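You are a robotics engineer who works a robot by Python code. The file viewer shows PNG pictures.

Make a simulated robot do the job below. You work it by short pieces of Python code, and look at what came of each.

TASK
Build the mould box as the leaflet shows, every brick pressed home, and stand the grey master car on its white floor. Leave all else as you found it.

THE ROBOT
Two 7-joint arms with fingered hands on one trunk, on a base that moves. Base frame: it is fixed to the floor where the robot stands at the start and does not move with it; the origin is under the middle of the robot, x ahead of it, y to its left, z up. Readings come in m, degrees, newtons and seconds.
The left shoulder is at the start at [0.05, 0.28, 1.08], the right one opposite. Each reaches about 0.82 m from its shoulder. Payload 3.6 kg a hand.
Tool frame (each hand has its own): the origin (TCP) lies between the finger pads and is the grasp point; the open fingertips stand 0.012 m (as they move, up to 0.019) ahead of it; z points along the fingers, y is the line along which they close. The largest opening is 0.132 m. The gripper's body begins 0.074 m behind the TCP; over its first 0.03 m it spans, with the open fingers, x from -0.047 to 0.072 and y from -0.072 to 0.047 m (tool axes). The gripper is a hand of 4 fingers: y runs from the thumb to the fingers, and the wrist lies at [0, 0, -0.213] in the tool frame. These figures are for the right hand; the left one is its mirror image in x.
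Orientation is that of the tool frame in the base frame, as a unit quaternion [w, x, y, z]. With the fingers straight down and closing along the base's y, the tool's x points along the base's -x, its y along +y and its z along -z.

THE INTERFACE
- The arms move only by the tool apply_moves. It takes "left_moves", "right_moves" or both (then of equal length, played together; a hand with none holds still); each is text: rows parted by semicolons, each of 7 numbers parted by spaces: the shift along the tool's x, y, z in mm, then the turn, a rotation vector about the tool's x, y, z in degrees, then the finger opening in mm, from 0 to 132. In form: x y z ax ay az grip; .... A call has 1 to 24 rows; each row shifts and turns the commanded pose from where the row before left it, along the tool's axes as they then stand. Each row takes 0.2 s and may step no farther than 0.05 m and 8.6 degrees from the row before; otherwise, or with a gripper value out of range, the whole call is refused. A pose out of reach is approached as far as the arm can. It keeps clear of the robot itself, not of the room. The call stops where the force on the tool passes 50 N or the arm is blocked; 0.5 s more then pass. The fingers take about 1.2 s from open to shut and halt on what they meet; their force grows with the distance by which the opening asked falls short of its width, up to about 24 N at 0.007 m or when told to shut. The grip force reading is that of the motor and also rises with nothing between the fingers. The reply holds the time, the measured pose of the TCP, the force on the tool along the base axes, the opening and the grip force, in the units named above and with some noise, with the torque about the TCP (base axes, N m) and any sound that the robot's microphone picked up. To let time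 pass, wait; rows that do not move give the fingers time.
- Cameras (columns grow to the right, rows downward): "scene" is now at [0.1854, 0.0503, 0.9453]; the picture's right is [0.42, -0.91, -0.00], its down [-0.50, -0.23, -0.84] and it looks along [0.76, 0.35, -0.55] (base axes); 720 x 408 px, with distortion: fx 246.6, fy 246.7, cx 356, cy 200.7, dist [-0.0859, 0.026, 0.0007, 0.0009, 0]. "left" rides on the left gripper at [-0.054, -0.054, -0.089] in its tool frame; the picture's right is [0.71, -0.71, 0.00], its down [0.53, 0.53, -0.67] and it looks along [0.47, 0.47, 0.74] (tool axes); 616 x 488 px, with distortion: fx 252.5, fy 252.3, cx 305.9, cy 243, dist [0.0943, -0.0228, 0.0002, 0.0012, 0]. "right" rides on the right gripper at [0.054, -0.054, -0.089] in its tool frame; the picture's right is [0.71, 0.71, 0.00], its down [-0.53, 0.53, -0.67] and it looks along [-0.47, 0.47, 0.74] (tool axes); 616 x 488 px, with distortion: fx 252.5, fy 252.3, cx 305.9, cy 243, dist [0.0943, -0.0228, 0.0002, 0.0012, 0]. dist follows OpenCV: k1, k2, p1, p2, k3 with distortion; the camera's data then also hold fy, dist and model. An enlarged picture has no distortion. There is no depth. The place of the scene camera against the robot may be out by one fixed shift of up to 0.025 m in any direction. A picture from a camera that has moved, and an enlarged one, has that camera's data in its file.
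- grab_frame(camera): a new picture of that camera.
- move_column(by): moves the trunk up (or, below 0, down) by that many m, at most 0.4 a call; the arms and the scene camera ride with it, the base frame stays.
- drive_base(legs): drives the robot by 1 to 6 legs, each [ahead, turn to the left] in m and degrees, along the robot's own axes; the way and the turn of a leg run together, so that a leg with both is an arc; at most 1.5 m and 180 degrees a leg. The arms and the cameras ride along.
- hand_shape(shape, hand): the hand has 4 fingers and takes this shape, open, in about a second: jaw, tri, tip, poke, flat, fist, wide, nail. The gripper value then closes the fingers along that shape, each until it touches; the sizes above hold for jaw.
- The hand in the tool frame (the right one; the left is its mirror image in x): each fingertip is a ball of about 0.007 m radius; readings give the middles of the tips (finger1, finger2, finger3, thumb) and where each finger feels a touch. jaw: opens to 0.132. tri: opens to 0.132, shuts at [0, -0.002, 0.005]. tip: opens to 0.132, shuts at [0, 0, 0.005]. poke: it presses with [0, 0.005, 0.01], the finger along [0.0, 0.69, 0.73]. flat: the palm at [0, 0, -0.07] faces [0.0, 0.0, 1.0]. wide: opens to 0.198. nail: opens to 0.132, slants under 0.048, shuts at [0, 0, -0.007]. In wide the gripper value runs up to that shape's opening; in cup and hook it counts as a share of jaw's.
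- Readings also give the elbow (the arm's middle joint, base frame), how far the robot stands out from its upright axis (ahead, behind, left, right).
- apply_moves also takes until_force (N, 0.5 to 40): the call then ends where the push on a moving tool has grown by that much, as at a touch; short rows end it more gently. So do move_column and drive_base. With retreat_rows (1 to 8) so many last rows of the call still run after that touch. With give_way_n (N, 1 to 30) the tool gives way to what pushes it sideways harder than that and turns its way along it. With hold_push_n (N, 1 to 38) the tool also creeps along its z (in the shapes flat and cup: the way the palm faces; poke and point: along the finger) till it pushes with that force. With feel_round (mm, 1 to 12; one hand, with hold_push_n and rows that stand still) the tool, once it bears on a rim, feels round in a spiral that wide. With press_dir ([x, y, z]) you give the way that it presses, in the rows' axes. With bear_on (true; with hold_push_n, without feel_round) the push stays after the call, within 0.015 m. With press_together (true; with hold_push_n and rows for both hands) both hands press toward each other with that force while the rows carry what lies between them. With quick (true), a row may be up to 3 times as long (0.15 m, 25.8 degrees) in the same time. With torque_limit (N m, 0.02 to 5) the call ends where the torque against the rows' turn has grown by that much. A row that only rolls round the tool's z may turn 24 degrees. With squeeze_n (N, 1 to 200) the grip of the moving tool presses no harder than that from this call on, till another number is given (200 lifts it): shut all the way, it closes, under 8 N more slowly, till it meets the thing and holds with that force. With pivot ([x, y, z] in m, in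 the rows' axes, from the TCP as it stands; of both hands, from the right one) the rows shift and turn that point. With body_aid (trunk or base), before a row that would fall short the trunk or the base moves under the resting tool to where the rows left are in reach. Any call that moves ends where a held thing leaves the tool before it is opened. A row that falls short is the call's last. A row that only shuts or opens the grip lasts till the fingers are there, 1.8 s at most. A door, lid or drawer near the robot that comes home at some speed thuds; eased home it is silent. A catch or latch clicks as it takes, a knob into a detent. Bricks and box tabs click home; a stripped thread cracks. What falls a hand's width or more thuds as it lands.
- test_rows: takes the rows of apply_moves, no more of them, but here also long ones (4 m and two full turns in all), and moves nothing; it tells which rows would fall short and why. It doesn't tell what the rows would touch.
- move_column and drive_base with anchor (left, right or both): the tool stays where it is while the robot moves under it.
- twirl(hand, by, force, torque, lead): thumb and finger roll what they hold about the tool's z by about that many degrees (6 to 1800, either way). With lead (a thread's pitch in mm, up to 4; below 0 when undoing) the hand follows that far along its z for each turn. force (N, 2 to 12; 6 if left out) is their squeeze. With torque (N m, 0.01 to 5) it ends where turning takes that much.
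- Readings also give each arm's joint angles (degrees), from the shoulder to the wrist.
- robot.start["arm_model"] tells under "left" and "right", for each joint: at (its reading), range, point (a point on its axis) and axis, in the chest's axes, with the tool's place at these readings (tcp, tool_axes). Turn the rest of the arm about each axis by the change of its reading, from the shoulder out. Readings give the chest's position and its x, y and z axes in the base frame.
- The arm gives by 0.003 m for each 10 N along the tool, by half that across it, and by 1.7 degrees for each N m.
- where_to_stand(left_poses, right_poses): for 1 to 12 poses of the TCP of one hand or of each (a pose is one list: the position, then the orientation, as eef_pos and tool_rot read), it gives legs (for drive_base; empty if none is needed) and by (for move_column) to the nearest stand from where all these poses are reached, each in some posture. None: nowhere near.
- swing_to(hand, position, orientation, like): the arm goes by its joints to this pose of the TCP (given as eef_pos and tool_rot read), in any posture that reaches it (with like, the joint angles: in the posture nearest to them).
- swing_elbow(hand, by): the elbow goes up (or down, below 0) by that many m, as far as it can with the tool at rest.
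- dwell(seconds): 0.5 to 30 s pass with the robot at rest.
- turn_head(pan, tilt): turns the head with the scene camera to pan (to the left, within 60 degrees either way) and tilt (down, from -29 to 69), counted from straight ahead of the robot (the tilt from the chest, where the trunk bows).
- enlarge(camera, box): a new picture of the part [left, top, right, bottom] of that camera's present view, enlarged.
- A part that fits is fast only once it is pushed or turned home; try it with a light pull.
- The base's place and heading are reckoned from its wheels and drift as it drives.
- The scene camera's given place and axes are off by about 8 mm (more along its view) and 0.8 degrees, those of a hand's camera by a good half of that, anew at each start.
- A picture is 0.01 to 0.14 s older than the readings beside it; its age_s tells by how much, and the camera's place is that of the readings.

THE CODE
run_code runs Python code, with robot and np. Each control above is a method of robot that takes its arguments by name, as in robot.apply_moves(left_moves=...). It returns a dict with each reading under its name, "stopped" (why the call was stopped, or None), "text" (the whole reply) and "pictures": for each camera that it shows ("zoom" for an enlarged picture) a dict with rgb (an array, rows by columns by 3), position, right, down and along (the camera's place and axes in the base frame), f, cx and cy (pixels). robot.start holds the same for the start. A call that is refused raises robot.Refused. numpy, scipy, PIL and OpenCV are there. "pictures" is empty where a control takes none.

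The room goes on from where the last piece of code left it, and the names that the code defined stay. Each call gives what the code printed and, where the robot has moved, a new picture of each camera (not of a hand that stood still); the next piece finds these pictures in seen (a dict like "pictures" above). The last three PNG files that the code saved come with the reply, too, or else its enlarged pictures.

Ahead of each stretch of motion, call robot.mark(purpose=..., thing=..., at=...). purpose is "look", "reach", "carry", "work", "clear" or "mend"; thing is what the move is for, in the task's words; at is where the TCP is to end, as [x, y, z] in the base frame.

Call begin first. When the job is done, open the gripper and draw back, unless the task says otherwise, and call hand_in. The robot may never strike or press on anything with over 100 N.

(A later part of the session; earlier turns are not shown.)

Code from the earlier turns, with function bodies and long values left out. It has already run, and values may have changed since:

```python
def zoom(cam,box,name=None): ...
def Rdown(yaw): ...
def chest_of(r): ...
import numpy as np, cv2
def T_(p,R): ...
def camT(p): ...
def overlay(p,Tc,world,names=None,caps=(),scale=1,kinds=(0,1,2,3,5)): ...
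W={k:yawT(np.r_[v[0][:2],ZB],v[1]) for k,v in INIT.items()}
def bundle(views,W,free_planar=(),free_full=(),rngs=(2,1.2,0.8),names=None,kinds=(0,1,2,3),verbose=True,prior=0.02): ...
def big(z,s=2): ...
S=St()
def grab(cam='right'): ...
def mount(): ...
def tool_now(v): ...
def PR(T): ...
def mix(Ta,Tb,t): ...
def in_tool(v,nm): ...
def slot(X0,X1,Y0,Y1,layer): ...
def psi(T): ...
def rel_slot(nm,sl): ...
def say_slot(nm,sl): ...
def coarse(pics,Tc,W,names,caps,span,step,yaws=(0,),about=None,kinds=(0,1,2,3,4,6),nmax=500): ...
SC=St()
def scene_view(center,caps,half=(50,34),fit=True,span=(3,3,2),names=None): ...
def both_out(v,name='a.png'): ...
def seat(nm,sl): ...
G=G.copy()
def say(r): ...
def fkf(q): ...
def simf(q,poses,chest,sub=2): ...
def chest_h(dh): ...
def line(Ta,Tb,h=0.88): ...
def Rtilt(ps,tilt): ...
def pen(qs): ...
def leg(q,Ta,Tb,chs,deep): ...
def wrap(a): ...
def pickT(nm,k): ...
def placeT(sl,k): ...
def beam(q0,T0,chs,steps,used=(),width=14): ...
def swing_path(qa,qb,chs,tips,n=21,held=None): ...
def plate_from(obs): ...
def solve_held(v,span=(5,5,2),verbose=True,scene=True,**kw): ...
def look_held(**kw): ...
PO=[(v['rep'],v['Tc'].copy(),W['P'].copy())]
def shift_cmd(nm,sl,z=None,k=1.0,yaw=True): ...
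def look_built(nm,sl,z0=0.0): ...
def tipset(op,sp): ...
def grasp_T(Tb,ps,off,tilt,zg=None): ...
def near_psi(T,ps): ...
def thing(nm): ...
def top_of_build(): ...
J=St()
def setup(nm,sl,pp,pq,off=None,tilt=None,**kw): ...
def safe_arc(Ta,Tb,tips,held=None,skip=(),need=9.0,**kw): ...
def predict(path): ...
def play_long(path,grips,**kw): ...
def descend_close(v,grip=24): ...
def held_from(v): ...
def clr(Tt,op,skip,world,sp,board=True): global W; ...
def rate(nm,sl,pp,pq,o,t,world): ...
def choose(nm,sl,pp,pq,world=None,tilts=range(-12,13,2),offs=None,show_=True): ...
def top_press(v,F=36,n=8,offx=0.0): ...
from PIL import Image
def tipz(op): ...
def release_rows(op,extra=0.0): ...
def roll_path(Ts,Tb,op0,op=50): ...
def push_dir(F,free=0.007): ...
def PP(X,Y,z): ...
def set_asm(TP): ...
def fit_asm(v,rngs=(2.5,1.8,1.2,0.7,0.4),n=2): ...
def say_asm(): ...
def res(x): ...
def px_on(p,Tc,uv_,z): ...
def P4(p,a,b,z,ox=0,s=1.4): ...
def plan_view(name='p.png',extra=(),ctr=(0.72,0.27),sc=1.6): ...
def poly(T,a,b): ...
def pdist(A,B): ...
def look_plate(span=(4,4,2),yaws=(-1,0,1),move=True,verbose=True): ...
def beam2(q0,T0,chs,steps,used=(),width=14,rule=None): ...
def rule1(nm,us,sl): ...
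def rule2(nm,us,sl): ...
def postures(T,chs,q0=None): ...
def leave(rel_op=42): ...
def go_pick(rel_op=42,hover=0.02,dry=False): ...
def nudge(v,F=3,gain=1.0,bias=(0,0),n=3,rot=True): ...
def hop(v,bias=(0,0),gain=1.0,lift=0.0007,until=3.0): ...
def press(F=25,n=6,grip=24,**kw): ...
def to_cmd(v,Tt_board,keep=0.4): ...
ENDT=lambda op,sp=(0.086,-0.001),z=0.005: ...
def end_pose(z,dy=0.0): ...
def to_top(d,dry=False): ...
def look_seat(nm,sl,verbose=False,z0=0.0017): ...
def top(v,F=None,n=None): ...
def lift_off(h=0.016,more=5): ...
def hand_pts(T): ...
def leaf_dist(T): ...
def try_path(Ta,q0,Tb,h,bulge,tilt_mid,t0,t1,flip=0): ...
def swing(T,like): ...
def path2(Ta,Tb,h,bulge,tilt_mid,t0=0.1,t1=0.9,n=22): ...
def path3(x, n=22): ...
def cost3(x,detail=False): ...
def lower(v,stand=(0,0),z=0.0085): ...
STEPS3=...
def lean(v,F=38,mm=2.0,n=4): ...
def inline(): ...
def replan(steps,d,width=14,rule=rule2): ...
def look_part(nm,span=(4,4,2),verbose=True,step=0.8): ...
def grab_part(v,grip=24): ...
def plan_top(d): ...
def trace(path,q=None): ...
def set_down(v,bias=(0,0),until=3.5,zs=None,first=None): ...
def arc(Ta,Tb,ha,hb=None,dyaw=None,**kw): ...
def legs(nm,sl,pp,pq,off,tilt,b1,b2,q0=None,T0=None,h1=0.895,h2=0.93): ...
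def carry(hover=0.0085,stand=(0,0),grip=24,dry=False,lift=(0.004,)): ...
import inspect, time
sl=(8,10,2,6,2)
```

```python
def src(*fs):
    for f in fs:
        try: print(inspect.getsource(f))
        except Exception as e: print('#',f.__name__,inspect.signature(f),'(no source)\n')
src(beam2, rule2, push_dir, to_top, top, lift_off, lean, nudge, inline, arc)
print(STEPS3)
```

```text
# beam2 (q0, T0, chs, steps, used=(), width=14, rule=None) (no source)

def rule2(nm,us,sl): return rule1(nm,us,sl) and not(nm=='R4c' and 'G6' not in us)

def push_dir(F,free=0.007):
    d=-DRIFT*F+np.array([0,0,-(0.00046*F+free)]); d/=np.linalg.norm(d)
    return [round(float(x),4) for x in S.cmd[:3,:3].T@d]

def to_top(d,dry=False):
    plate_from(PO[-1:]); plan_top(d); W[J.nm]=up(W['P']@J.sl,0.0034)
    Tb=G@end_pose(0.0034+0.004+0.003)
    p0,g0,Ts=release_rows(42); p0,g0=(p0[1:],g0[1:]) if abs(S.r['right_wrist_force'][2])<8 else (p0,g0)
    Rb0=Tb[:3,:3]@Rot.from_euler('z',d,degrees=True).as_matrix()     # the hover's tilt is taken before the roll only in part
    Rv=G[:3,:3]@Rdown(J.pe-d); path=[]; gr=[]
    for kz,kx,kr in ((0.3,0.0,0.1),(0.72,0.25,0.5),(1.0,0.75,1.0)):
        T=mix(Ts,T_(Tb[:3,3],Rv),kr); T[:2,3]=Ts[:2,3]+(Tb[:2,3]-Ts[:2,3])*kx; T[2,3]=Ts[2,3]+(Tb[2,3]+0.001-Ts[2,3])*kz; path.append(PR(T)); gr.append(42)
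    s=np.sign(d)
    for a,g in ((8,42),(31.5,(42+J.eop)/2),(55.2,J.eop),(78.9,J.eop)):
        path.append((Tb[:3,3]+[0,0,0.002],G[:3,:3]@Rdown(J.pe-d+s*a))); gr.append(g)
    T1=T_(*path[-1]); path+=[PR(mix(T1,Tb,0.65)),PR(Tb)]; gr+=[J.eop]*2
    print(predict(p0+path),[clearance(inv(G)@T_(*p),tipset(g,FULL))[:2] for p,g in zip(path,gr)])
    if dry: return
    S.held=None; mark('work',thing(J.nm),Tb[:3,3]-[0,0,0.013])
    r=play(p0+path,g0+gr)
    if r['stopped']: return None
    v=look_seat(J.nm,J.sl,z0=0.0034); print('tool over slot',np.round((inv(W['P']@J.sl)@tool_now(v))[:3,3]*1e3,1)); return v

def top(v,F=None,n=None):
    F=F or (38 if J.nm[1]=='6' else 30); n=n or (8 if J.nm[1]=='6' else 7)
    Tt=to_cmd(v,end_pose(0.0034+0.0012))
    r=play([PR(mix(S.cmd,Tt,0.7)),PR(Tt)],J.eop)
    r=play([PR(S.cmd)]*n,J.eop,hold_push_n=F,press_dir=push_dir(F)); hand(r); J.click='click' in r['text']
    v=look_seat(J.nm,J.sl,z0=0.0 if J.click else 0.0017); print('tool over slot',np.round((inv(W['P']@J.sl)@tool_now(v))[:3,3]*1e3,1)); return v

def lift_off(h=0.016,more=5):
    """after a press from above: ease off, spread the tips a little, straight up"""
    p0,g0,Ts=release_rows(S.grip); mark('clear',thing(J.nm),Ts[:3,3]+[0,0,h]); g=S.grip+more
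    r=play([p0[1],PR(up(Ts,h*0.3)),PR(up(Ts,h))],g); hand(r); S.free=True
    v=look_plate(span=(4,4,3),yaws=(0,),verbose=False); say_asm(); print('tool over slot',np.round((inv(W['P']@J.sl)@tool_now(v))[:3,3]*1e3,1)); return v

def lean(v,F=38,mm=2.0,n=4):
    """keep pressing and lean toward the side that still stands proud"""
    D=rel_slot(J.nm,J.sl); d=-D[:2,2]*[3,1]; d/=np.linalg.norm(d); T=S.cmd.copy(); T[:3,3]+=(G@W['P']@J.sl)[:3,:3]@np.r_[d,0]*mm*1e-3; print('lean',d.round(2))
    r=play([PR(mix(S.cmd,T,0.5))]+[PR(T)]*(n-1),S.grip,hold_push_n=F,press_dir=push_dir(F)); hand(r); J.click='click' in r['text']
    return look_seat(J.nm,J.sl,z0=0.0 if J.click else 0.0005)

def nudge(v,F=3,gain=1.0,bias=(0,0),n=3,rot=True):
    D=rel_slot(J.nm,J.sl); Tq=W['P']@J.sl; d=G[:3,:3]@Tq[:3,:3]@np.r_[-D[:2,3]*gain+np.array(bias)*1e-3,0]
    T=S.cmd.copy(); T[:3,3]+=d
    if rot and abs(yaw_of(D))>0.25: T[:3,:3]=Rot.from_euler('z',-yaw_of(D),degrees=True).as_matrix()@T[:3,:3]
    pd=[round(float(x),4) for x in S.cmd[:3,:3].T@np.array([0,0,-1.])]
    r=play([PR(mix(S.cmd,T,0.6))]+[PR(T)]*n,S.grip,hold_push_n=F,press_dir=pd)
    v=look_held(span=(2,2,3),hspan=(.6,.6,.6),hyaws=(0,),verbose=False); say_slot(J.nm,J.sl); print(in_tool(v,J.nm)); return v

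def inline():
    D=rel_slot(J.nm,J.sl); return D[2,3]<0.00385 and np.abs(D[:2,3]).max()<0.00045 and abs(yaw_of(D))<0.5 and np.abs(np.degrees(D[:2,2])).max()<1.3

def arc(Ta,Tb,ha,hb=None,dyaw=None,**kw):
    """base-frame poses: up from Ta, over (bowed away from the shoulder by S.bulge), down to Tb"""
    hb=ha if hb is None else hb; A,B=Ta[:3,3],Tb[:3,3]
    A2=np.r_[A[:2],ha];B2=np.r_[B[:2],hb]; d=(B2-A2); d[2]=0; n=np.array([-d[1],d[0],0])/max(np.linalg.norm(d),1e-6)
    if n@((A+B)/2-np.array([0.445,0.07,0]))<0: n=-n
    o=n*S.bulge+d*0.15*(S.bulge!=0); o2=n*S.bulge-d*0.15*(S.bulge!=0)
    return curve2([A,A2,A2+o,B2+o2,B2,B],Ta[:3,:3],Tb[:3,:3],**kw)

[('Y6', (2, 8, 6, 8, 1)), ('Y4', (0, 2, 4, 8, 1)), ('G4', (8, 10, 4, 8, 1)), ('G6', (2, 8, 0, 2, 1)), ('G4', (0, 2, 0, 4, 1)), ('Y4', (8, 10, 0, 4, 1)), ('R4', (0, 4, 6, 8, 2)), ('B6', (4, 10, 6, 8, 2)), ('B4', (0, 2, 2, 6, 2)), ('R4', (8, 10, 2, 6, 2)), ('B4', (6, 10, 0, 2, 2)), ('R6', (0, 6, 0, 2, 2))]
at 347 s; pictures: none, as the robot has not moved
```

```python
import itertools, copy
def after_roll(L,sl,pq,d):
    chs=chest_of(S.r); Te=G@T_((W['P']@slot(*sl))[:3,3]+[0,0,0.035],Rdown(pq+d))
    qs,e=simf(L['qe'],[PR(mix(L['Tq'],Te,k)) for k in (.2,.4,.6,.8,1)],chs); return qs[-1],Te,e
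slR=(8,10,2,6,2); slB=(6,10,0,2,2); sl6=(0,6,0,2,2)
def shw(L): return {k:L[k] for k in ('q1','q2','m','j','e','n','jump')}
for pq,t in ((-143,-6),(37,-6)):
    L1=legs('R4b',slR,113,pq,0,t,0,0); print('R4b',pq,shw(L1))
    for pp2 in (14,194):
        for pq2 in (126,-54):
            o=0.012 if pq2==126 else -0.012
            for o in (0.012,-0.012):
                L2=legs('B4d',slB,pp2,pq2,o,0,0,0,q0=L1['qe'],T0=L1['Tq'])
                if L2['e']<8: print('   B4d',pp2,pq2,o,shw(L2))
Wq=dict(W); Wq['R4b']=W['P']@slot(*slR)
for pp2 in (14,194):
    for pq2 in (126,-54): choose('B4d',slB,pp2,pq2,world=Wq,offs=range(-16,17,2))
Wq['B4d']=W['P']@slot(*slB)
for pp2 in (24,204):
    for pq2 in (126,-54): choose('R6b',sl6,pp2,pq2,world=Wq,offs=range(-8,9,2))
```

```text
R4b -143 {'q1': [58, 56, -55, 30, 80, -75, -44], 'q2': [39, 87, -54, 136, 75, -71, -71], 'm': 7, 'j': 4, 'e': 0.7, 'n': (16, 18), 'jump': 10}
   B4d 194 126 0.012 {'q1': [25, 96, -66, 59, 122, -59, -147], 'q2': [47, 72, -55, 126, 77, -85, 21], 'm': 8, 'j': 4, 'e': 1.3, 'n': (13, 16), 'jump': 15}
   B4d 194 126 -0.012 {'q1': [26, 93, -62, 58, 117, -61, -144], 'q2': [48, 74, -56, 122, 78, -83, 16], 'm': 8, 'j': 4, 'e': 1.4, 'n': (13, 15), 'jump': 16}
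   B4d 194 -54 0.012 {'q1': [25, 96, -66, 59, 122, -59, -147], 'q2': [48, 74, -56, 122, 78, -84, -164], 'm': 8, 'j': 4, 'e': 1.3, 'n': (13, 19), 'jump': 12}
   B4d 194 -54 -0.012 {'q1': [26, 93, -62, 58, 117, -61, -144], 'q2': [47, 73, -56, 126, 77, -85, -159], 'm': 8, 'j': 4, 'e': 1.4, 'n': (13, 19), 'jump': 12}
R4b 37 {'q1': [58, 56, -55, 30, 80, -75, -44], 'q2': [43, 77, -54, 130, 78, -89, 111], 'm': 12, 'j': 4, 'e': 0.9, 'n': (16, 15), 'jump': 15}
   B4d 14 126 0.012 {'q1': [23, 93, -57, 58, 115, -62, 37], 'q2': [45, 71, -52, 126, 76, -87, 21], 'm': 13, 'j': 4, 'e': 1.3, 'n': (13, 19), 'jump': 12}
   B4d 14 126 -0.012 {'q1': [21, 95, -60, 59, 120, -60, 33], 'q2': [45, 73, -52, 122, 77, -86, 16], 'm': 13, 'j': 4, 'e': 1.2, 'n': (13, 19), 'jump': 12}
   B4d 194 126 0.012 {'q1': [24, 96, -64, 59, 121, -59, -147], 'q2': [46, 72, -54, 126, 76, -86, 21], 'm': 12, 'j': 4, 'e': 0.9, 'n': (23, 16), 'jump': 15}
   B4d 194 126 -0.012 {'q1': [25, 93, -60, 58, 116, -62, -144], 'q2': [47, 74, -54, 122, 78, -84, 16], 'm': 13, 'j': 4, 'e': 0.9, 'n': (23, 15), 'jump': 16}
   B4d 194 -54 0.012 {'q1': [24, 96, -64, 59, 121, -59, -147], 'q2': [47, 74, -55, 122, 78, -84, -164], 'm': 8, 'j': 7, 'e': 0.6, 'n': (23, 19), 'jump': 14}
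   B4d 194 -54 -0.012 {'q1': [25, 93, -60, 58, 116, -62, -144], 'q2': [46, 72, -54, 126, 76, -86, -159], 'm': 12, 'j': 7, 'e': 0.7, 'n': (23, 19), 'jump': 14}
B4d (6, 10, 0, 2, 2) 14 126 off -10 tilt 0 score 13.8 {'pick': (10.5, 'board', 0), 'down': (3.2, 'R4b', 3), 'home': (2.2, 'R4b', 3), 'off': (2.6, 'R4b', 3)}
B4d (6, 10, 0, 2, 2) 14 306 off 10 tilt 0 score 13.8 {'pick': (10.5, 'board', 0), 'down': (3.2, 'R4b', 1), 'home': (2.2, 'R4b', 1), 'off': (2.6, 'R4b', 1)}
B4d (6, 10, 0, 2, 2) 194 126 off -10 tilt 0 score 13.8 {'pick': (10.5, 'board', 0), 'down': (3.2, 'R4b', 3), 'home': (2.2, 'R4b', 3), 'off': (2.6, 'R4b', 3)}
B4d (6, 10, 0, 2, 2) 194 306 off 10 tilt 0 score 13.8 {'pick': (10.5, 'board', 0), 'down': (3.2, 'R4b', 1), 'home': (2.2, 'R4b', 1), 'off': (2.6, 'R4b', 1)}
R6b (0, 6, 0, 2, 2) 24 126 off 6 tilt 10 score 13.3 {'pick': (4.3, 'board', 0), 'down': (5.1, 'B4d', 0), 'home': (1.0, 'B4d', 0), 'off': (2.4, 'B4d', 0)}
R6b (0, 6, 0, 2, 2) 24 306 off -6 tilt -10 score 13.3 {'pick': (4.3, 'board', 0), 'down': (5.1, 'B4d', 2), 'home': (1.0, 'B4d', 2), 'off': (2.4, 'B4d', 2)}
R6b (0, 6, 0, 2, 2) 204 126 off 6 tilt 10 score 13.3 {'pick': (4.3, 'board', 0), 'down': (5.1, 'B4d', 0), 'home': (1.0, 'B4d', 0), 'off': (2.4, 'B4d', 0)}
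R6b (0, 6, 0, 2, 2) 204 306 off -6 tilt -10 score 13.3 {'pick': (4.3, 'board', 0), 'down': (5.1, 'B4d', 2), 'home': (1.0, 'B4d', 2), 'off': (2.4, 'B4d', 2)}
at 347 s; pictures: none, as the robot has not moved
```

```python
setup('R4b',slR,113,37,off=0.0,tilt=-6)
v=go_pick()
```

```text
arc h 0.914 clear 10.3 rows 16 ([58, 56, -56, 30, 80, -75, -44], 'least margin 28 (j4)', 'err 0.5')
t 351.0 pos [0.8158, 0.5315, 0.8532] off [-0.1  0.4 -1.5] F [-0.1, 0.6, -0.2] Tq [0.03, 0.03, -0.03] open 0.043 grip 0.0 q [57, 59, -52, 36, 77, -78, -41] | []
fit px: {'R4b': (0.42, 320)}
R4b seen off by [-1.9  1.2 -0.7] yaw -0.08 in tool ([4.61, 2.1, 41.04], 'yaw -179.83', 'zaxis deg', [-5.75, -0.35])
at 351 s; pictures: scene, right, 1386_zoom.png
```

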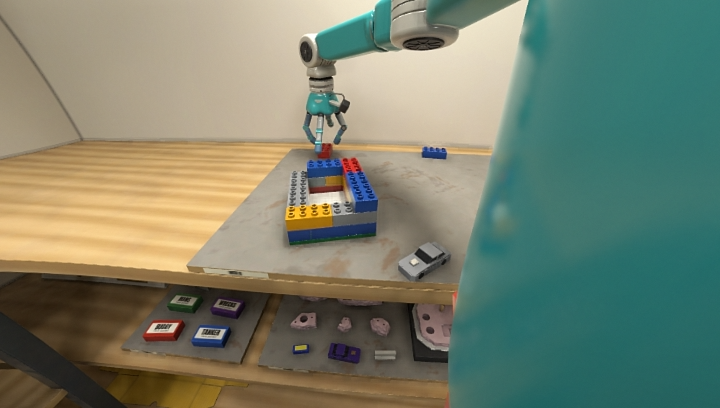

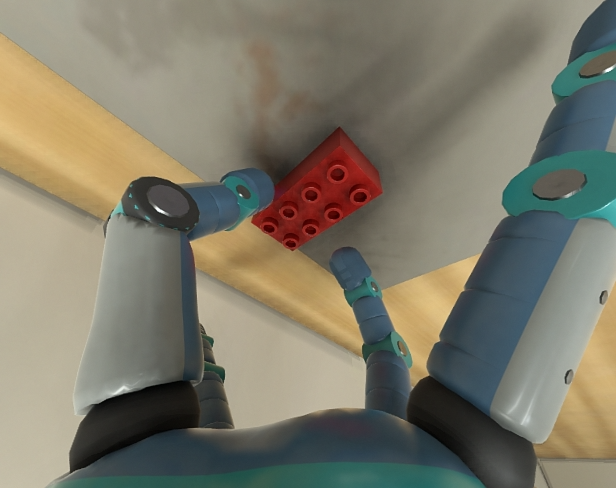

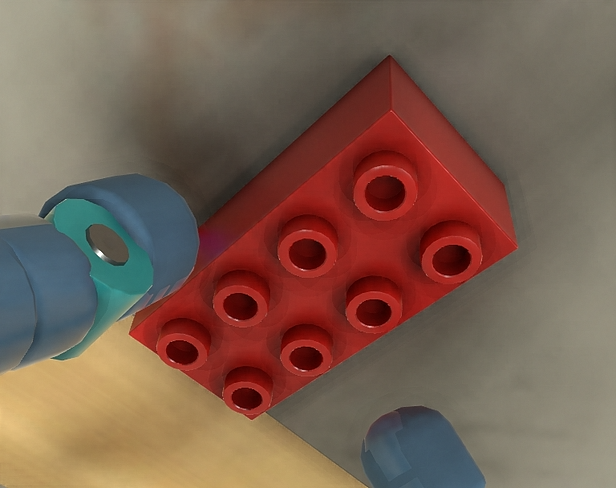

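```python
v=grab_part(v)
if v is not None:
    v=carry(hover=0.009,stand=(0,0.005))
```

```text
t 353.1 pos [0.8144, 0.5332, 0.8349] off [ 0.2  0.4 -0.1] F [-0.2, -0.7, 0.1] Tq [-0.03, 0.0, 0.01] open 0.0296 grip 20.1 q [56, 57, -52, 34, 77, -75, -42] | ['right_touch: [-, [-0.0002, 0.0158, 0.0034], -, [0.0004, -0.0155, 0.0034]]']
t 353.1 open 0.0296 grip 20.1 tips [[90.0, -0.3, -3.7], [-0.3, 20.0, 3.9], [-88.2, -0.4, -2.8], [-0.6, -18.7, 3.9]] touch [None, [-0.0002, 0.0158, 0.0034], None, [0.0004, -0.0155, 0.0034]]
fit px: {'R4b': (0.46, 292)}
R4b seen off by [-0.1  3.4  0.6] yaw -0.03 in tool ([3.08, 0.29, 20.97], 'yaw -179.82', 'zaxis deg', [-6.29, 0.24])
arc h 0.923 clear 10.2 rows 15 ([40, 74, -50, 130, 77, -93, 111], 'least margin 13 (j4)', 'err 1.0')
t 356.4 pos [0.5195, 0.3299, 0.8881] off [ 2.  -0.   0.9] F [-0.5, -0.4, 0.2] Tq [0.03, 0.01, -0.02] open 0.0296 grip 19.7 q [44, 76, -53, 130, 79, -91, 112] | ['right_touch: [-, [-0.0003, 0.0166, 0.0043], -, [0.0001, -0.015, 0.0035]]']
t 356.4 open 0.0296 grip 19.7 tips [[75.7, -0.1, 3.4], [-0.3, 20.0, 3.9], [-76.2, -0.1, 4.1], [-0.6, -18.7, 3.9]] touch [None, [-0.0003, 0.0166, 0.0043], None, [0.0001, -0.015, 0.0035]]
coarse [ 2. -1.  1.] 0.729 0.797
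fit px: {'Y4a': (0.33, 428), 'G4a': (0.17, 18), 'B4c': (0.25, 66), 'Y4b': (0.41, 29), 'G4b': (0.39, 26), 'P': (0.16, 96), 'G6': (0.26, 447), 'B6b': (0.34, 495), 'B6a': (0.19, 105), 'T4b': (0.13, 108), 'T4a': (0.66, 54), 'B4b': (0.17, 16), 'R4c': (0.36, 90)}
fit px: {'R4b': (0.34, 723)}
held moved by ([-0.1, 0.0, 0.2], [0.13, -0.3, -0.08])
vision-cmd ([0.1, 2.3, -0.8], [-0.04, -0.05, -0.24]) in tool ([3.16, 0.3, 20.76], 'yaw -179.75', 'zaxis deg', [-5.99, 0.12])
R4b vs slot: mm [ 6.88 -1.47  8.36] yaw -0.32 tilt [0.36 0.14]
at 356 s; pictures: scene, right, a.png
```

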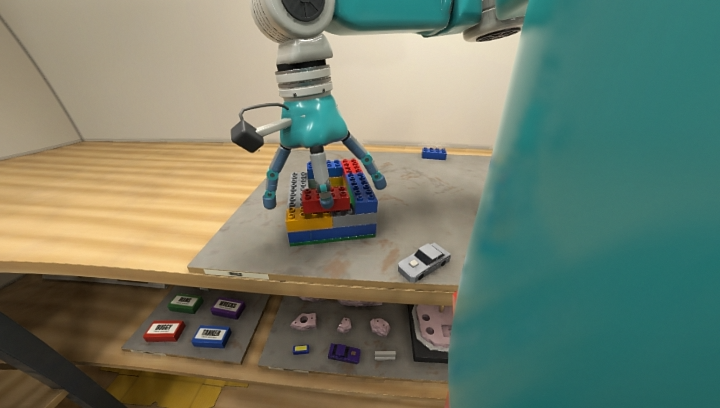

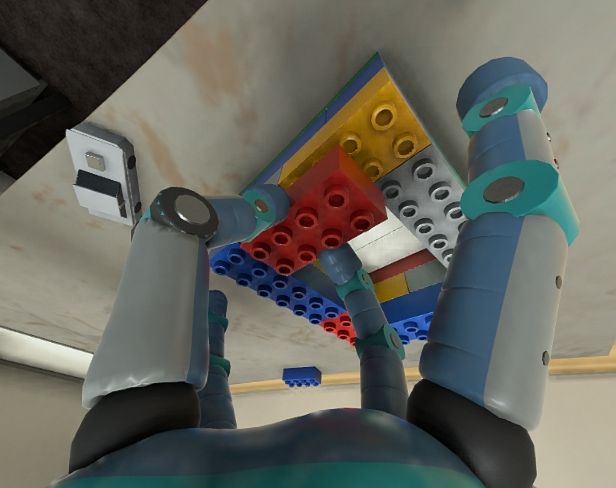

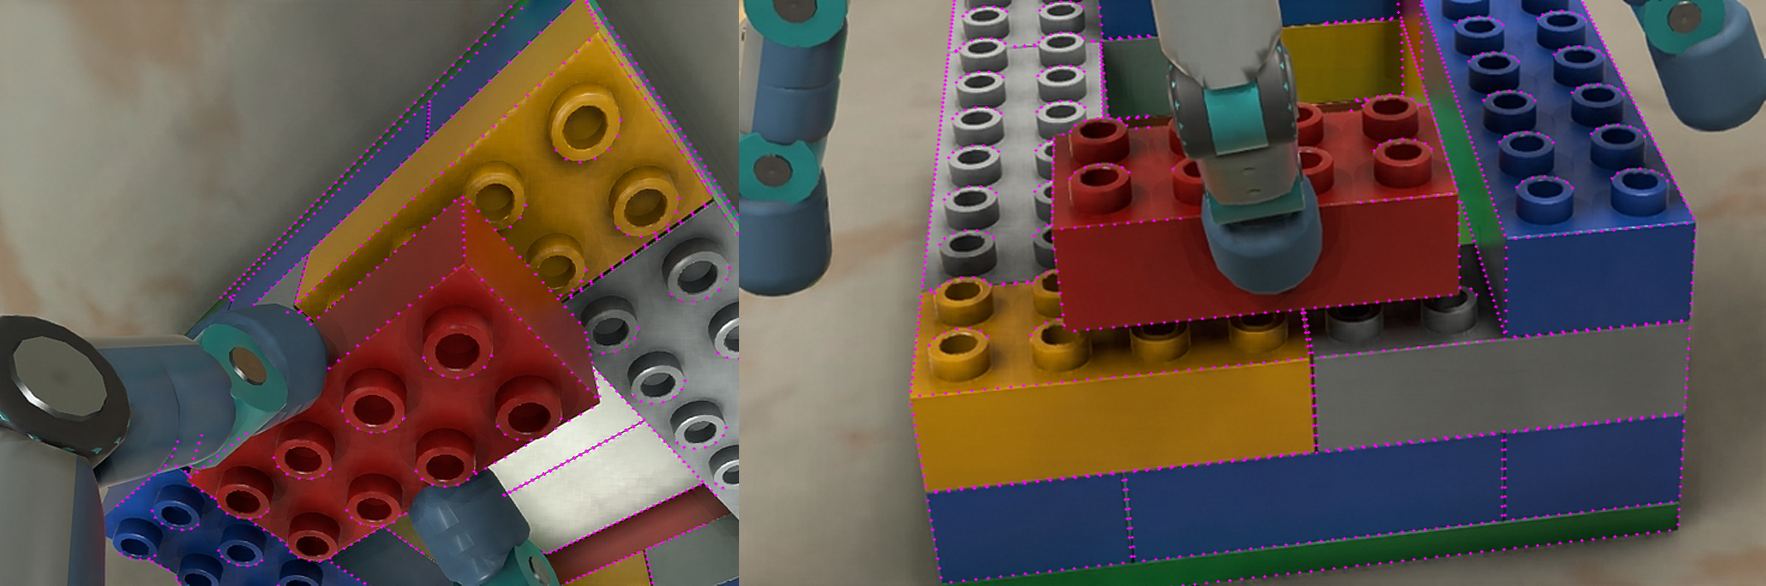

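```python
J.click=False
v=set_down(v,first=(0,2.0))
if inline(): v=press(27,n=7)
print(J.click)
```

```text
t 358.7 pos [0.5228, 0.3232, 0.8807] off [ 0.9 -0.3  1.3] F [-1.1, -0.2, 1.5] Tq [0.0, 0.0, 0.03] open 0.0299 grip 19.6 q [42, 77, -53, 132, 78, -89, 111] | ['right_touch: [-, [-0.0003, 0.0157, 0.0041], -, [0.0002, -0.0151, 0.0043]]', "stopped in row 8 (right hand): the force on the tool changed by as much as was asked; the commanded pose now lies on the row's line, as far along as the tool got"]
R4b vs slot: mm [-0.07  0.05  3.37] yaw 0.15 tilt [0.04 0.27]
([3.13, 0.24, 20.5], 'yaw 179.93', 'zaxis deg', [-5.86, 0.04])
t 360.3 pos [0.5225, 0.3238, 0.8729] off [ 0.6  0.3 -7.8] F [-0.6, 2.6, 22.9] Tq [0.0, -0.03, 0.01] open 0.0323 grip 24.1 q [41, 77, -53, 131, 76, -89, 111] | ['right_mean force: [0.36, 0.12, 17.68]', 'right_touch: [-, [-0.0003, 0.0169, 0.0029], -, [0.0004, -0.0155, 0.0031]]', 'heard: click']
t 360.3 open 0.0323 grip 24.1 tips [[75.7, -0.1, 3.4], [-0.2, 19.9, 3.0], [-76.2, -0.1, 4.1], [-0.9, -18.0, 2.7]] touch [None, [-0.0003, 0.0169, 0.0029], None, [0.0004, -0.0155, 0.0031]]
R4b vs slot: mm [-0.1  -0.04 -0.07] yaw 0.08 tilt [0.19 0.76]
True
at 360 s; pictures: scene, right, 1413_zoom.png, 1414_zoom.png, 1416_zoom.png
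```

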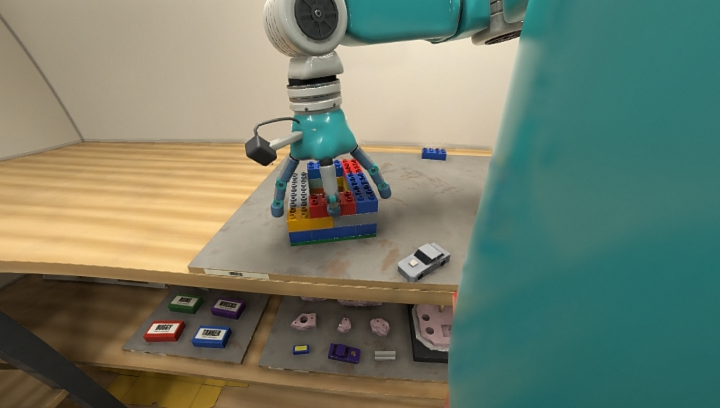

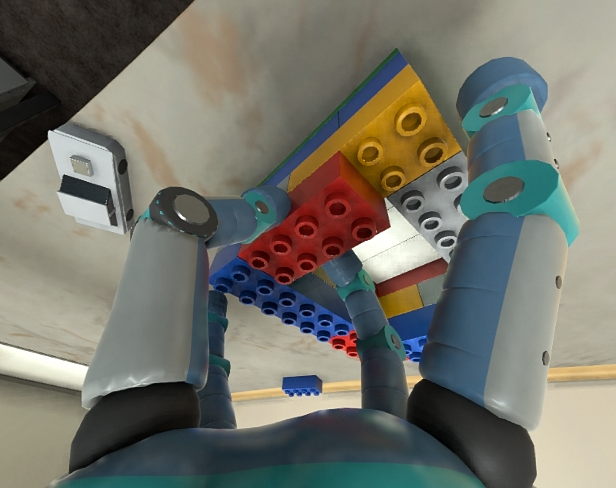

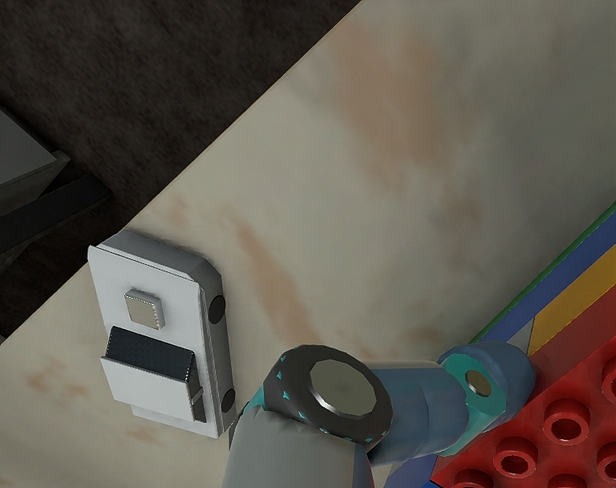

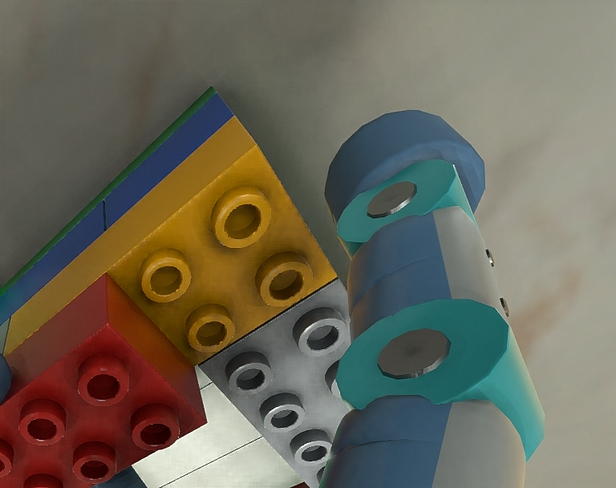

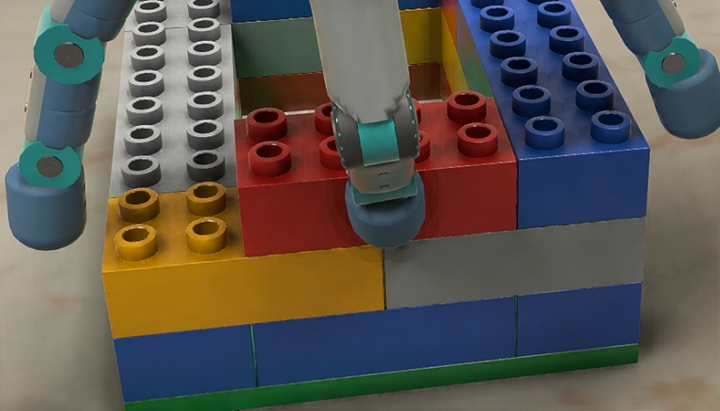

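```python
seat(J.nm,J.sl); plate_from(PO[-2:])
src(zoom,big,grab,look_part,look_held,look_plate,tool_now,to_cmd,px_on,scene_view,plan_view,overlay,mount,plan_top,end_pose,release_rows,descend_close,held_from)
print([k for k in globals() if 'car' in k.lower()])
```

```text
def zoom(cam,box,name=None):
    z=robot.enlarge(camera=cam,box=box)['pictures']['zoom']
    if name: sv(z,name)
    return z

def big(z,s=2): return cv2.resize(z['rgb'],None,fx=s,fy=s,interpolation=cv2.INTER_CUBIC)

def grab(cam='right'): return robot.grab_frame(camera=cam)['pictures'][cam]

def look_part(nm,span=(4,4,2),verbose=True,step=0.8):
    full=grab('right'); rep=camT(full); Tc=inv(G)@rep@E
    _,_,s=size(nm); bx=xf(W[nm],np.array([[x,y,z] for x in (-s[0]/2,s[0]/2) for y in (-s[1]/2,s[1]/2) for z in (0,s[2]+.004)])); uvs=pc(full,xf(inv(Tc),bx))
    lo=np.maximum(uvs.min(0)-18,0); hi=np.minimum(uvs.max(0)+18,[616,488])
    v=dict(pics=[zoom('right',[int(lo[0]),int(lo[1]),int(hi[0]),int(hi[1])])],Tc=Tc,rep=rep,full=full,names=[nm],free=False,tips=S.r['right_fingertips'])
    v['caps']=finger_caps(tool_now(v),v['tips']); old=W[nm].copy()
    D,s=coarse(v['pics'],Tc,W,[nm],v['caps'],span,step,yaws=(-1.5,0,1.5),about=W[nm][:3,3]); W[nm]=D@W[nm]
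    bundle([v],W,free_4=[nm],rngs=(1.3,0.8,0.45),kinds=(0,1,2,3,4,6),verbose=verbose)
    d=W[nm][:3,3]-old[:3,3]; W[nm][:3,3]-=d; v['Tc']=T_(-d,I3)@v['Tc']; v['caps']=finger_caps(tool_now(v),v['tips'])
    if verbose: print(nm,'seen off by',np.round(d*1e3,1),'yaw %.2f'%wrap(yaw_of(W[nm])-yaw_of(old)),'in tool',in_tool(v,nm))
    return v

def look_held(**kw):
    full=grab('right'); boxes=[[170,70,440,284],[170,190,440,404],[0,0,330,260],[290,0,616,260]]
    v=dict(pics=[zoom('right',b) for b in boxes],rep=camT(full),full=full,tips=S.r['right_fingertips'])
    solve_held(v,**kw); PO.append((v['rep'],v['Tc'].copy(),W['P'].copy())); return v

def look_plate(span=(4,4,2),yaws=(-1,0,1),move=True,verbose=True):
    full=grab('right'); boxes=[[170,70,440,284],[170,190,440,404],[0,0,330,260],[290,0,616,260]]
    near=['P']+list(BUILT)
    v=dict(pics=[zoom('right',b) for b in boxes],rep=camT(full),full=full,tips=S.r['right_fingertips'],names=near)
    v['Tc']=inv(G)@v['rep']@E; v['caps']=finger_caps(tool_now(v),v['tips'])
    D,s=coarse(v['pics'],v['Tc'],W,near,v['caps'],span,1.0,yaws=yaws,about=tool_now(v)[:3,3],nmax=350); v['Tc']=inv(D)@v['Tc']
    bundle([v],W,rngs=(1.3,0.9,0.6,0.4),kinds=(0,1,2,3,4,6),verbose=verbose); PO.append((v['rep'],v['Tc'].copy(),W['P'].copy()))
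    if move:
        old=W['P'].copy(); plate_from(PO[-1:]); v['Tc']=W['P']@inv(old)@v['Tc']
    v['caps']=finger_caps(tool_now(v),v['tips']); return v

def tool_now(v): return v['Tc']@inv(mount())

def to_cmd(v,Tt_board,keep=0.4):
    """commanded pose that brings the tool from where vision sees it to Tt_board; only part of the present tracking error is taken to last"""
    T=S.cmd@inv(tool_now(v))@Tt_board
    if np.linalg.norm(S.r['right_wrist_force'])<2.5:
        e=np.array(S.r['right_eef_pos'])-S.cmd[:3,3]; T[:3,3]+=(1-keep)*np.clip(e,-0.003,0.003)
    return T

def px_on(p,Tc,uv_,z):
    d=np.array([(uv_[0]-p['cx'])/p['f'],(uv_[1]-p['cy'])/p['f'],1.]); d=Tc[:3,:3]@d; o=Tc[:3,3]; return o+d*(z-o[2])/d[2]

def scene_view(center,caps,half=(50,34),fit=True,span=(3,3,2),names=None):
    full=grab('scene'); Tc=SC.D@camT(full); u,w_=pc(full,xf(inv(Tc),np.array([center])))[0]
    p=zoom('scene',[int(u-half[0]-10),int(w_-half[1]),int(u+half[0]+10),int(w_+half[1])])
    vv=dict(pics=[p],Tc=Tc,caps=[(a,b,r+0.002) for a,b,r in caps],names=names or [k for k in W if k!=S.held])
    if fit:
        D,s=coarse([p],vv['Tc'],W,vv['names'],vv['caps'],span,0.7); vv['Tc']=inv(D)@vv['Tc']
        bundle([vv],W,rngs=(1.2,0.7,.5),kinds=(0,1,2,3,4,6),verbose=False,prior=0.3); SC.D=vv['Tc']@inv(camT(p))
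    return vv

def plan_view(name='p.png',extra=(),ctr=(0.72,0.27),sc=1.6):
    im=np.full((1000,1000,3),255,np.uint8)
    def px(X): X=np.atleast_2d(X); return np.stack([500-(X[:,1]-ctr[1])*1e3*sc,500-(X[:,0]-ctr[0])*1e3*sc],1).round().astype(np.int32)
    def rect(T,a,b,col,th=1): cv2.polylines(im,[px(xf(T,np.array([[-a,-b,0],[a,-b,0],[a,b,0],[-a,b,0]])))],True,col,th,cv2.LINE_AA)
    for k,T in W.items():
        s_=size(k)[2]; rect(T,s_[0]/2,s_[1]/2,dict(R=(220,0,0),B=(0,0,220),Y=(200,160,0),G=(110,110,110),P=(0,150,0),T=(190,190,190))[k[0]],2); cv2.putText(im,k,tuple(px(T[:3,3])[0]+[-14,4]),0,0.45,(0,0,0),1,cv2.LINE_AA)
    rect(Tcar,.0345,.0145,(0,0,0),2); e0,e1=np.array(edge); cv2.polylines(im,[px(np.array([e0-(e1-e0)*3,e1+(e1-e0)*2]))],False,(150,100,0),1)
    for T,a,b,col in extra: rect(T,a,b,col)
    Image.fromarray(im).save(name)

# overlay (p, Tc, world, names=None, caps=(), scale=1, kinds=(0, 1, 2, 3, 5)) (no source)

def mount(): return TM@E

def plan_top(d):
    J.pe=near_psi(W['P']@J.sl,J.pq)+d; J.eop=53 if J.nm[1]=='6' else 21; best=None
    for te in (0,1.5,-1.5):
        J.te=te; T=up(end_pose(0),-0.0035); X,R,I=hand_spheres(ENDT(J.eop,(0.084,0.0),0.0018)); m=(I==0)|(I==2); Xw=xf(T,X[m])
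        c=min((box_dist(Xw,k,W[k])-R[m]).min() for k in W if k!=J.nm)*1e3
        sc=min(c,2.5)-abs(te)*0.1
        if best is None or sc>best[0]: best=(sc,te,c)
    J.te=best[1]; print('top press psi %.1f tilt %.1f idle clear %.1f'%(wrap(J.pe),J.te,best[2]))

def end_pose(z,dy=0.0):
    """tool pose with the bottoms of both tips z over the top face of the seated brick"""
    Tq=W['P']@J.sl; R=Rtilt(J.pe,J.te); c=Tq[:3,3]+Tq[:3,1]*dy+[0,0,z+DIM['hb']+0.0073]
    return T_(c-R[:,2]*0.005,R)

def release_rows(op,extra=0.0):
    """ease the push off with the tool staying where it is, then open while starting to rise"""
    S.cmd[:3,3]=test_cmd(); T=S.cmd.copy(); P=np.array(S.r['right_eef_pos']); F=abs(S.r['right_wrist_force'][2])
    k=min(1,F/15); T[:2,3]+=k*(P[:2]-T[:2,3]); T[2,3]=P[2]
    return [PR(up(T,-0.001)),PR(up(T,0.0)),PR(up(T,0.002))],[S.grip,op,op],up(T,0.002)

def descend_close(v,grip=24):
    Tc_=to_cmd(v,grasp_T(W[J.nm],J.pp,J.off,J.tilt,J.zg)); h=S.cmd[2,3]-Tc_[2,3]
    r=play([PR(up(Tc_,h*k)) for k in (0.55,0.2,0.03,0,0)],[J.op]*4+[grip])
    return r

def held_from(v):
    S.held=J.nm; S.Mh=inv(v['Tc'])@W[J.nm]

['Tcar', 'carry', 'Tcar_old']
at 360 s; pictures: none, as the robot has not moved
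```

```python
CARV=[]
zc=zoom('right',[45,115,175,240]); CARV.append(dict(p=zc,Tc=v['Tc'].copy(),cam='right'))
zs_=zoom('scene',[385,230,465,290]); CARV.append(dict(p=zs_,Tc=SC.D@camT(zs_),cam='scene'))
Image.fromarray(np.hstack([cv2.resize(zc['rgb'],(880,700),interpolation=cv2.INTER_CUBIC) if False else cv2.resize(zc['rgb'],None,fx=700/zc['rgb'].shape[0],fy=700/zc['rgb'].shape[0],interpolation=cv2.INTER_CUBIC), cv2.resize(zs_['rgb'],None,fx=700/zs_['rgb'].shape[0],fy=700/zs_['rgb'].shape[0],interpolation=cv2.INTER_CUBIC)])).save('a.png')
setup('B4d',slB,14,126,off=-0.012,tilt=0)
for o in (-10,-12,-14): print(o,rate('B4d',slB,J.pp,J.pq,o,0,W))
go_pick(dry=True)
print(shw(legs('B4d',slB,14,126,-0.012,0,0,0)))
```

```text
-10 (13.8, {'pick': (10.5, 'board', 0), 'down': (3.2, 'R4b', 3), 'home': (2.2, 'R4b', 3), 'off': (2.6, 'R4b', 3)})
-12 (13.66, {'pick': (10.5, 'board', 0), 'down': (5.1, 'R4b', 3), 'home': (4.2, 'R4b', 3), 'off': (4.6, 'R4b', 3)})
-14 (13.52, {'pick': (10.5, 'board', 0), 'down': (7.1, 'R4b', 3), 'home': (4.4, 'G6', 2), 'off': (6.4, 'G6', 2)})
arc h 0.916 clear 9.6 rows 13 ([21, 95, -61, 59, 120, -59, 33], 'least margin 12 (j4)', 'err 1.2')
{'q1': [20, 95, -59, 59, 119, -60, 33], 'q2': [44, 73, -51, 123, 77, -86, 15], 'm': 12, 'j': 4, 'e': 1.1, 'n': (14, 19), 'jump': 12}
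at 360 s; pictures: scene
```

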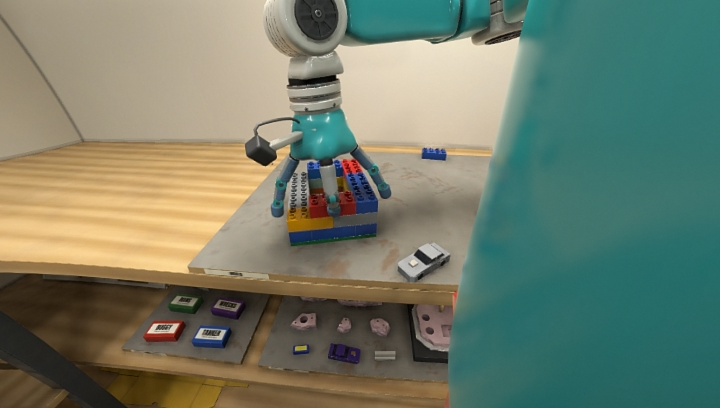

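```python
v=go_pick()
```

```text
arc h 0.916 clear 9.6 rows 13 ([21, 95, -61, 59, 120, -59, 33], 'least margin 12 (j4)', 'err 1.2')
t 364.0 pos [0.9452, 0.2477, 0.8547] off [ 0.4 -1.1 -0.1] F [-0.1, 0.8, 0.5] Tq [0.01, 0.01, -0.01] open 0.0421 grip 0.1 q [20, 98, -58, 62, 120, -60, 34] | []
fit px: {'B4d': (0.38, 325)}
B4d seen off by [2.4 4.1 0. ] yaw 0.10 in tool ([15.6, 1.52, 41.87], 'yaw 179.79', 'zaxis deg', [0.01, -0.03])
at 364 s; pictures: scene, right, 1430_zoom.png
```

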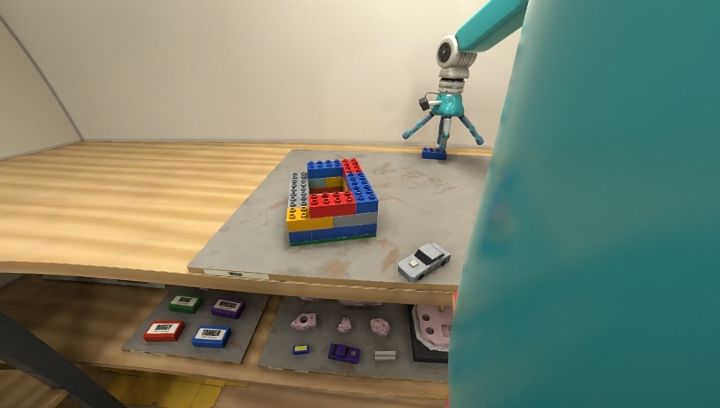

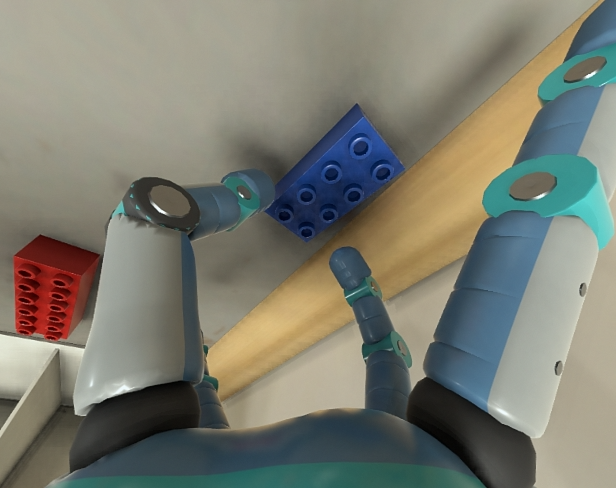

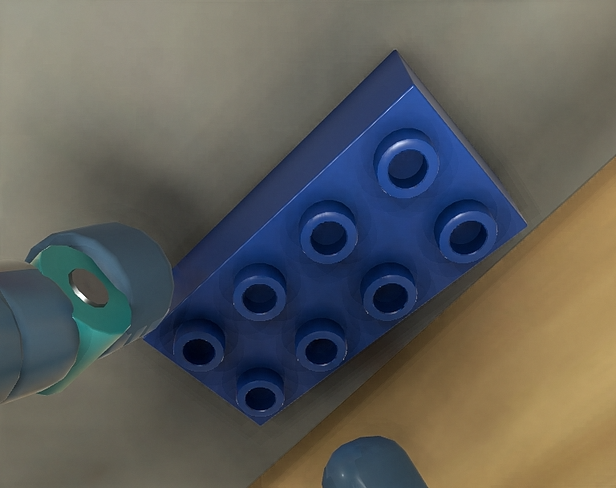

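```python
v=grab_part(v)
if v is not None:
    v=carry(hover=0.009,stand=(0,0.005))
```

```text
t 366.2 pos [0.9455, 0.2511, 0.8401] off [-0.1 -0.9  4.7] F [1.1, -0.4, 4.2] Tq [-0.04, 0.06, 0.02] open 0.0299 grip 22.6 q [20, 96, -58, 59, 119, -60, 34] | ['right_touch: [-, [0.0005, 0.0121, 0.005], -, [-0.0001, -0.0189, 0.0104]]']
t 366.2 open 0.0299 grip 22.6 tips [[88.0, -0.1, -2.9], [0.4, 15.5, 2.9], [-89.2, -0.4, -3.9], [-0.1, -18.6, 2.4]] touch [None, [0.0005, 0.0121, 0.005], None, [-0.0001, -0.0189, 0.0104]]
fit px: {'B4d': (1.06, 254)}
B4d seen off by [-1.8  2.3  2.9] yaw -1.44 in tool ([13.24, -4.53, 24.84], 'yaw -178.80', 'zaxis deg', [0.08, -0.02])
arc h 0.935 clear 9.2 rows 20 ([45, 71, -52, 121, 76, -87, 14], 'least margin 21 (j4)', 'err 0.7')
t 370.4 pos [0.5104, 0.3896, 0.8902] off [-0.3  1.  -0.7] F [0.2, 0.4, 0.8] Tq [-0.05, 0.02, 0.03] open 0.0279 grip 13.6 q [46, 72, -51, 122, 78, -87, 14] | ['right_touch: [-, [-0.0005, 0.0101, 0.0037], -, [-0.0006, -0.0189, 0.0091]]']
t 370.4 open 0.0279 grip 13.6 tips [[75.3, -0.3, 3.4], [0.1, 13.7, 1.7], [-74.9, -1.1, 4.2], [0.4, -19.8, 3.9]] touch [None, [-0.0005, 0.0101, 0.0037], None, [-0.0006, -0.0189, 0.0091]]
coarse [-1.  0. -1.] 0.697 0.791
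fit px: {'Y4a': (0.3, 127), 'R4b': (0.7, 413), 'G4b': (0.34, 8), 'G6': (0.43, 300), 'B6a': (0.17, 28), 'T4b': (0.27, 52), 'T4c': (0.19, 61), 'T4a': (0.41, 98), 'Y6': (0.26, 40), 'B4b': (0.45, 140), 'B4c': (0.27, 27), 'Y4b': (0.88, 9), 'B4a': (0.12, 5), 'R4c': (0.41, 90), 'R4d': (0.53, 5), 'B6b': (0.69, 145)}
fit px: {'B4d': (1.0, 462)}
held moved by ([0.0, -1.4, 1.3], [1.08, -1.02, -0.14])
vision-cmd ([1.4, 1.4, -0.4], [0.05, 0.24, 0.04]) in tool ([13.23, -5.93, 23.55], 'yaw -178.65', 'zaxis deg', [1.12, -1.08])
B4d vs slot: mm [1.95 3.91 9.85] yaw -0.11 tilt [-0.86 -1.27]
at 370 s; pictures: scene, right, a.png
```

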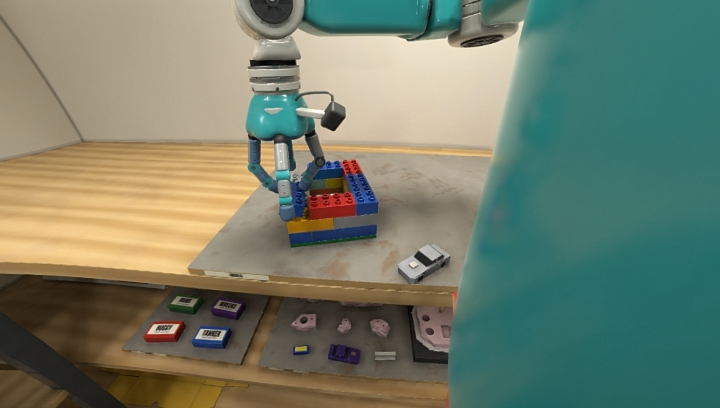

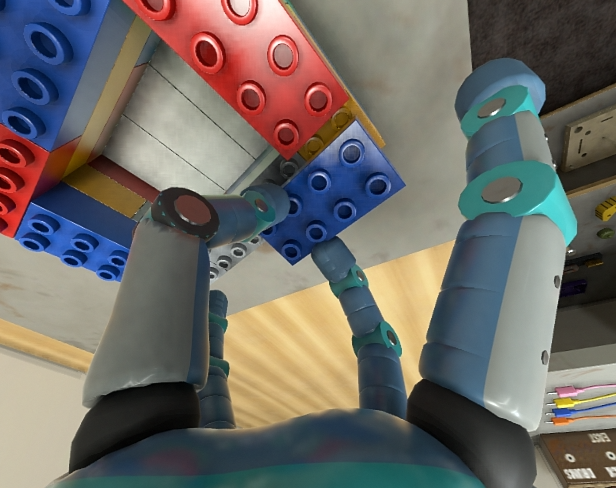

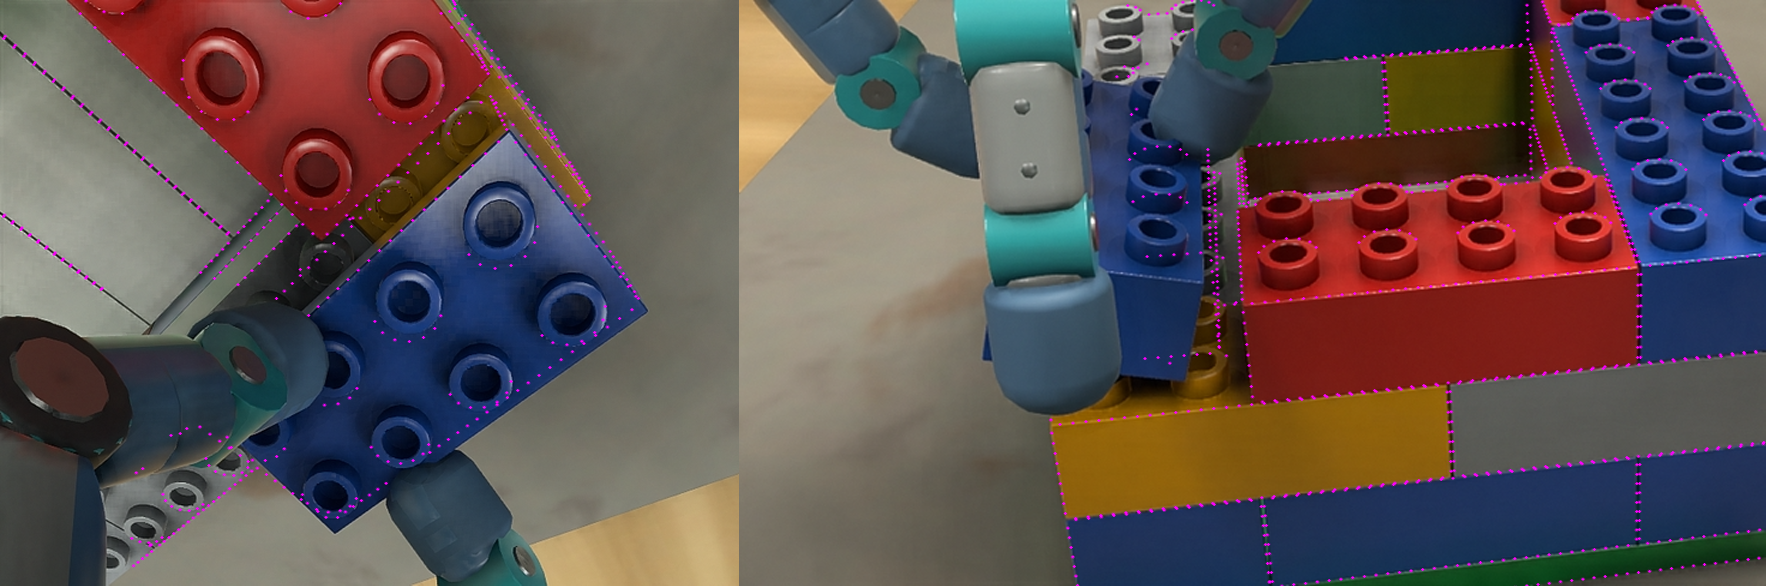

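```python
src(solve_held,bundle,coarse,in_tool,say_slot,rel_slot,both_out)
za=zoom('right',[230,100,420,290]); zb=zoom('scene',[255,165,335,230])
Image.fromarray(np.hstack([cv2.resize(z['rgb'],None,fx=700/z['rgb'].shape[0],fy=700/z['rgb'].shape[0],interpolation=cv2.INTER_CUBIC) for z in (za,zb)])).save('b.png')
```

```text
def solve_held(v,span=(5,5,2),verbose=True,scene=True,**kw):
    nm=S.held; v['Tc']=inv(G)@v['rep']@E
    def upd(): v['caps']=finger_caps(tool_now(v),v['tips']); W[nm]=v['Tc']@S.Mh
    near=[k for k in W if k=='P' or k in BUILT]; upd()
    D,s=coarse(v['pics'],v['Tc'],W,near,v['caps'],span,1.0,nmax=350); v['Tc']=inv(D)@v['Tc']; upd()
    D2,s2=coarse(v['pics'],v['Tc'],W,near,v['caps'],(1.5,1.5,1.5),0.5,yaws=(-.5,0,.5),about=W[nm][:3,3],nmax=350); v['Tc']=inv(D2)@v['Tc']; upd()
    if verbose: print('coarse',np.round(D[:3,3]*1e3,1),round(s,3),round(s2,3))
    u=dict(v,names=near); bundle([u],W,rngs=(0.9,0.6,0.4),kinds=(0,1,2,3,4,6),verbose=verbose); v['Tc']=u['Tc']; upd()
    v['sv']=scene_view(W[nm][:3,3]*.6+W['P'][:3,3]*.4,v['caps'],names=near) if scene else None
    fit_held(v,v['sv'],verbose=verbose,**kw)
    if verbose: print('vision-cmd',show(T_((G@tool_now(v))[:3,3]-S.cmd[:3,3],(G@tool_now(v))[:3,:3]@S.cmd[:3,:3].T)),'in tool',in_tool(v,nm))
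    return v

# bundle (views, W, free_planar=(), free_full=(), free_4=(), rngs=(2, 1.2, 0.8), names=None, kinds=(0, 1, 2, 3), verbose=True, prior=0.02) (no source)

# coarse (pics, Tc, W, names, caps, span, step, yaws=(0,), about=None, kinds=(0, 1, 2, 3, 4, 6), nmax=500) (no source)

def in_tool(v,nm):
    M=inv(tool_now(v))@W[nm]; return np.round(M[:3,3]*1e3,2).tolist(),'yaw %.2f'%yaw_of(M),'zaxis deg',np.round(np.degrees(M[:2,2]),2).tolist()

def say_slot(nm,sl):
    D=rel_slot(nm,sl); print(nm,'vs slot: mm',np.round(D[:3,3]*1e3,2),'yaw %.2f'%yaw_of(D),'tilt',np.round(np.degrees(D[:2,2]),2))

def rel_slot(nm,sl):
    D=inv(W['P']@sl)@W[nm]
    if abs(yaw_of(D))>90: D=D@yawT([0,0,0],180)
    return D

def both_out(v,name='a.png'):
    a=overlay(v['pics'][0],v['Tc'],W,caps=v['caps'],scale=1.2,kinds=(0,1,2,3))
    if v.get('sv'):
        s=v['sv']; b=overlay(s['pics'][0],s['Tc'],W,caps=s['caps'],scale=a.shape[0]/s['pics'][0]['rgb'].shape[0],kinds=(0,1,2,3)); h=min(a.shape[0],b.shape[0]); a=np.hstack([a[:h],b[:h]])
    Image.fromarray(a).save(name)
at 370 s; pictures: none, as the robot has not moved
```

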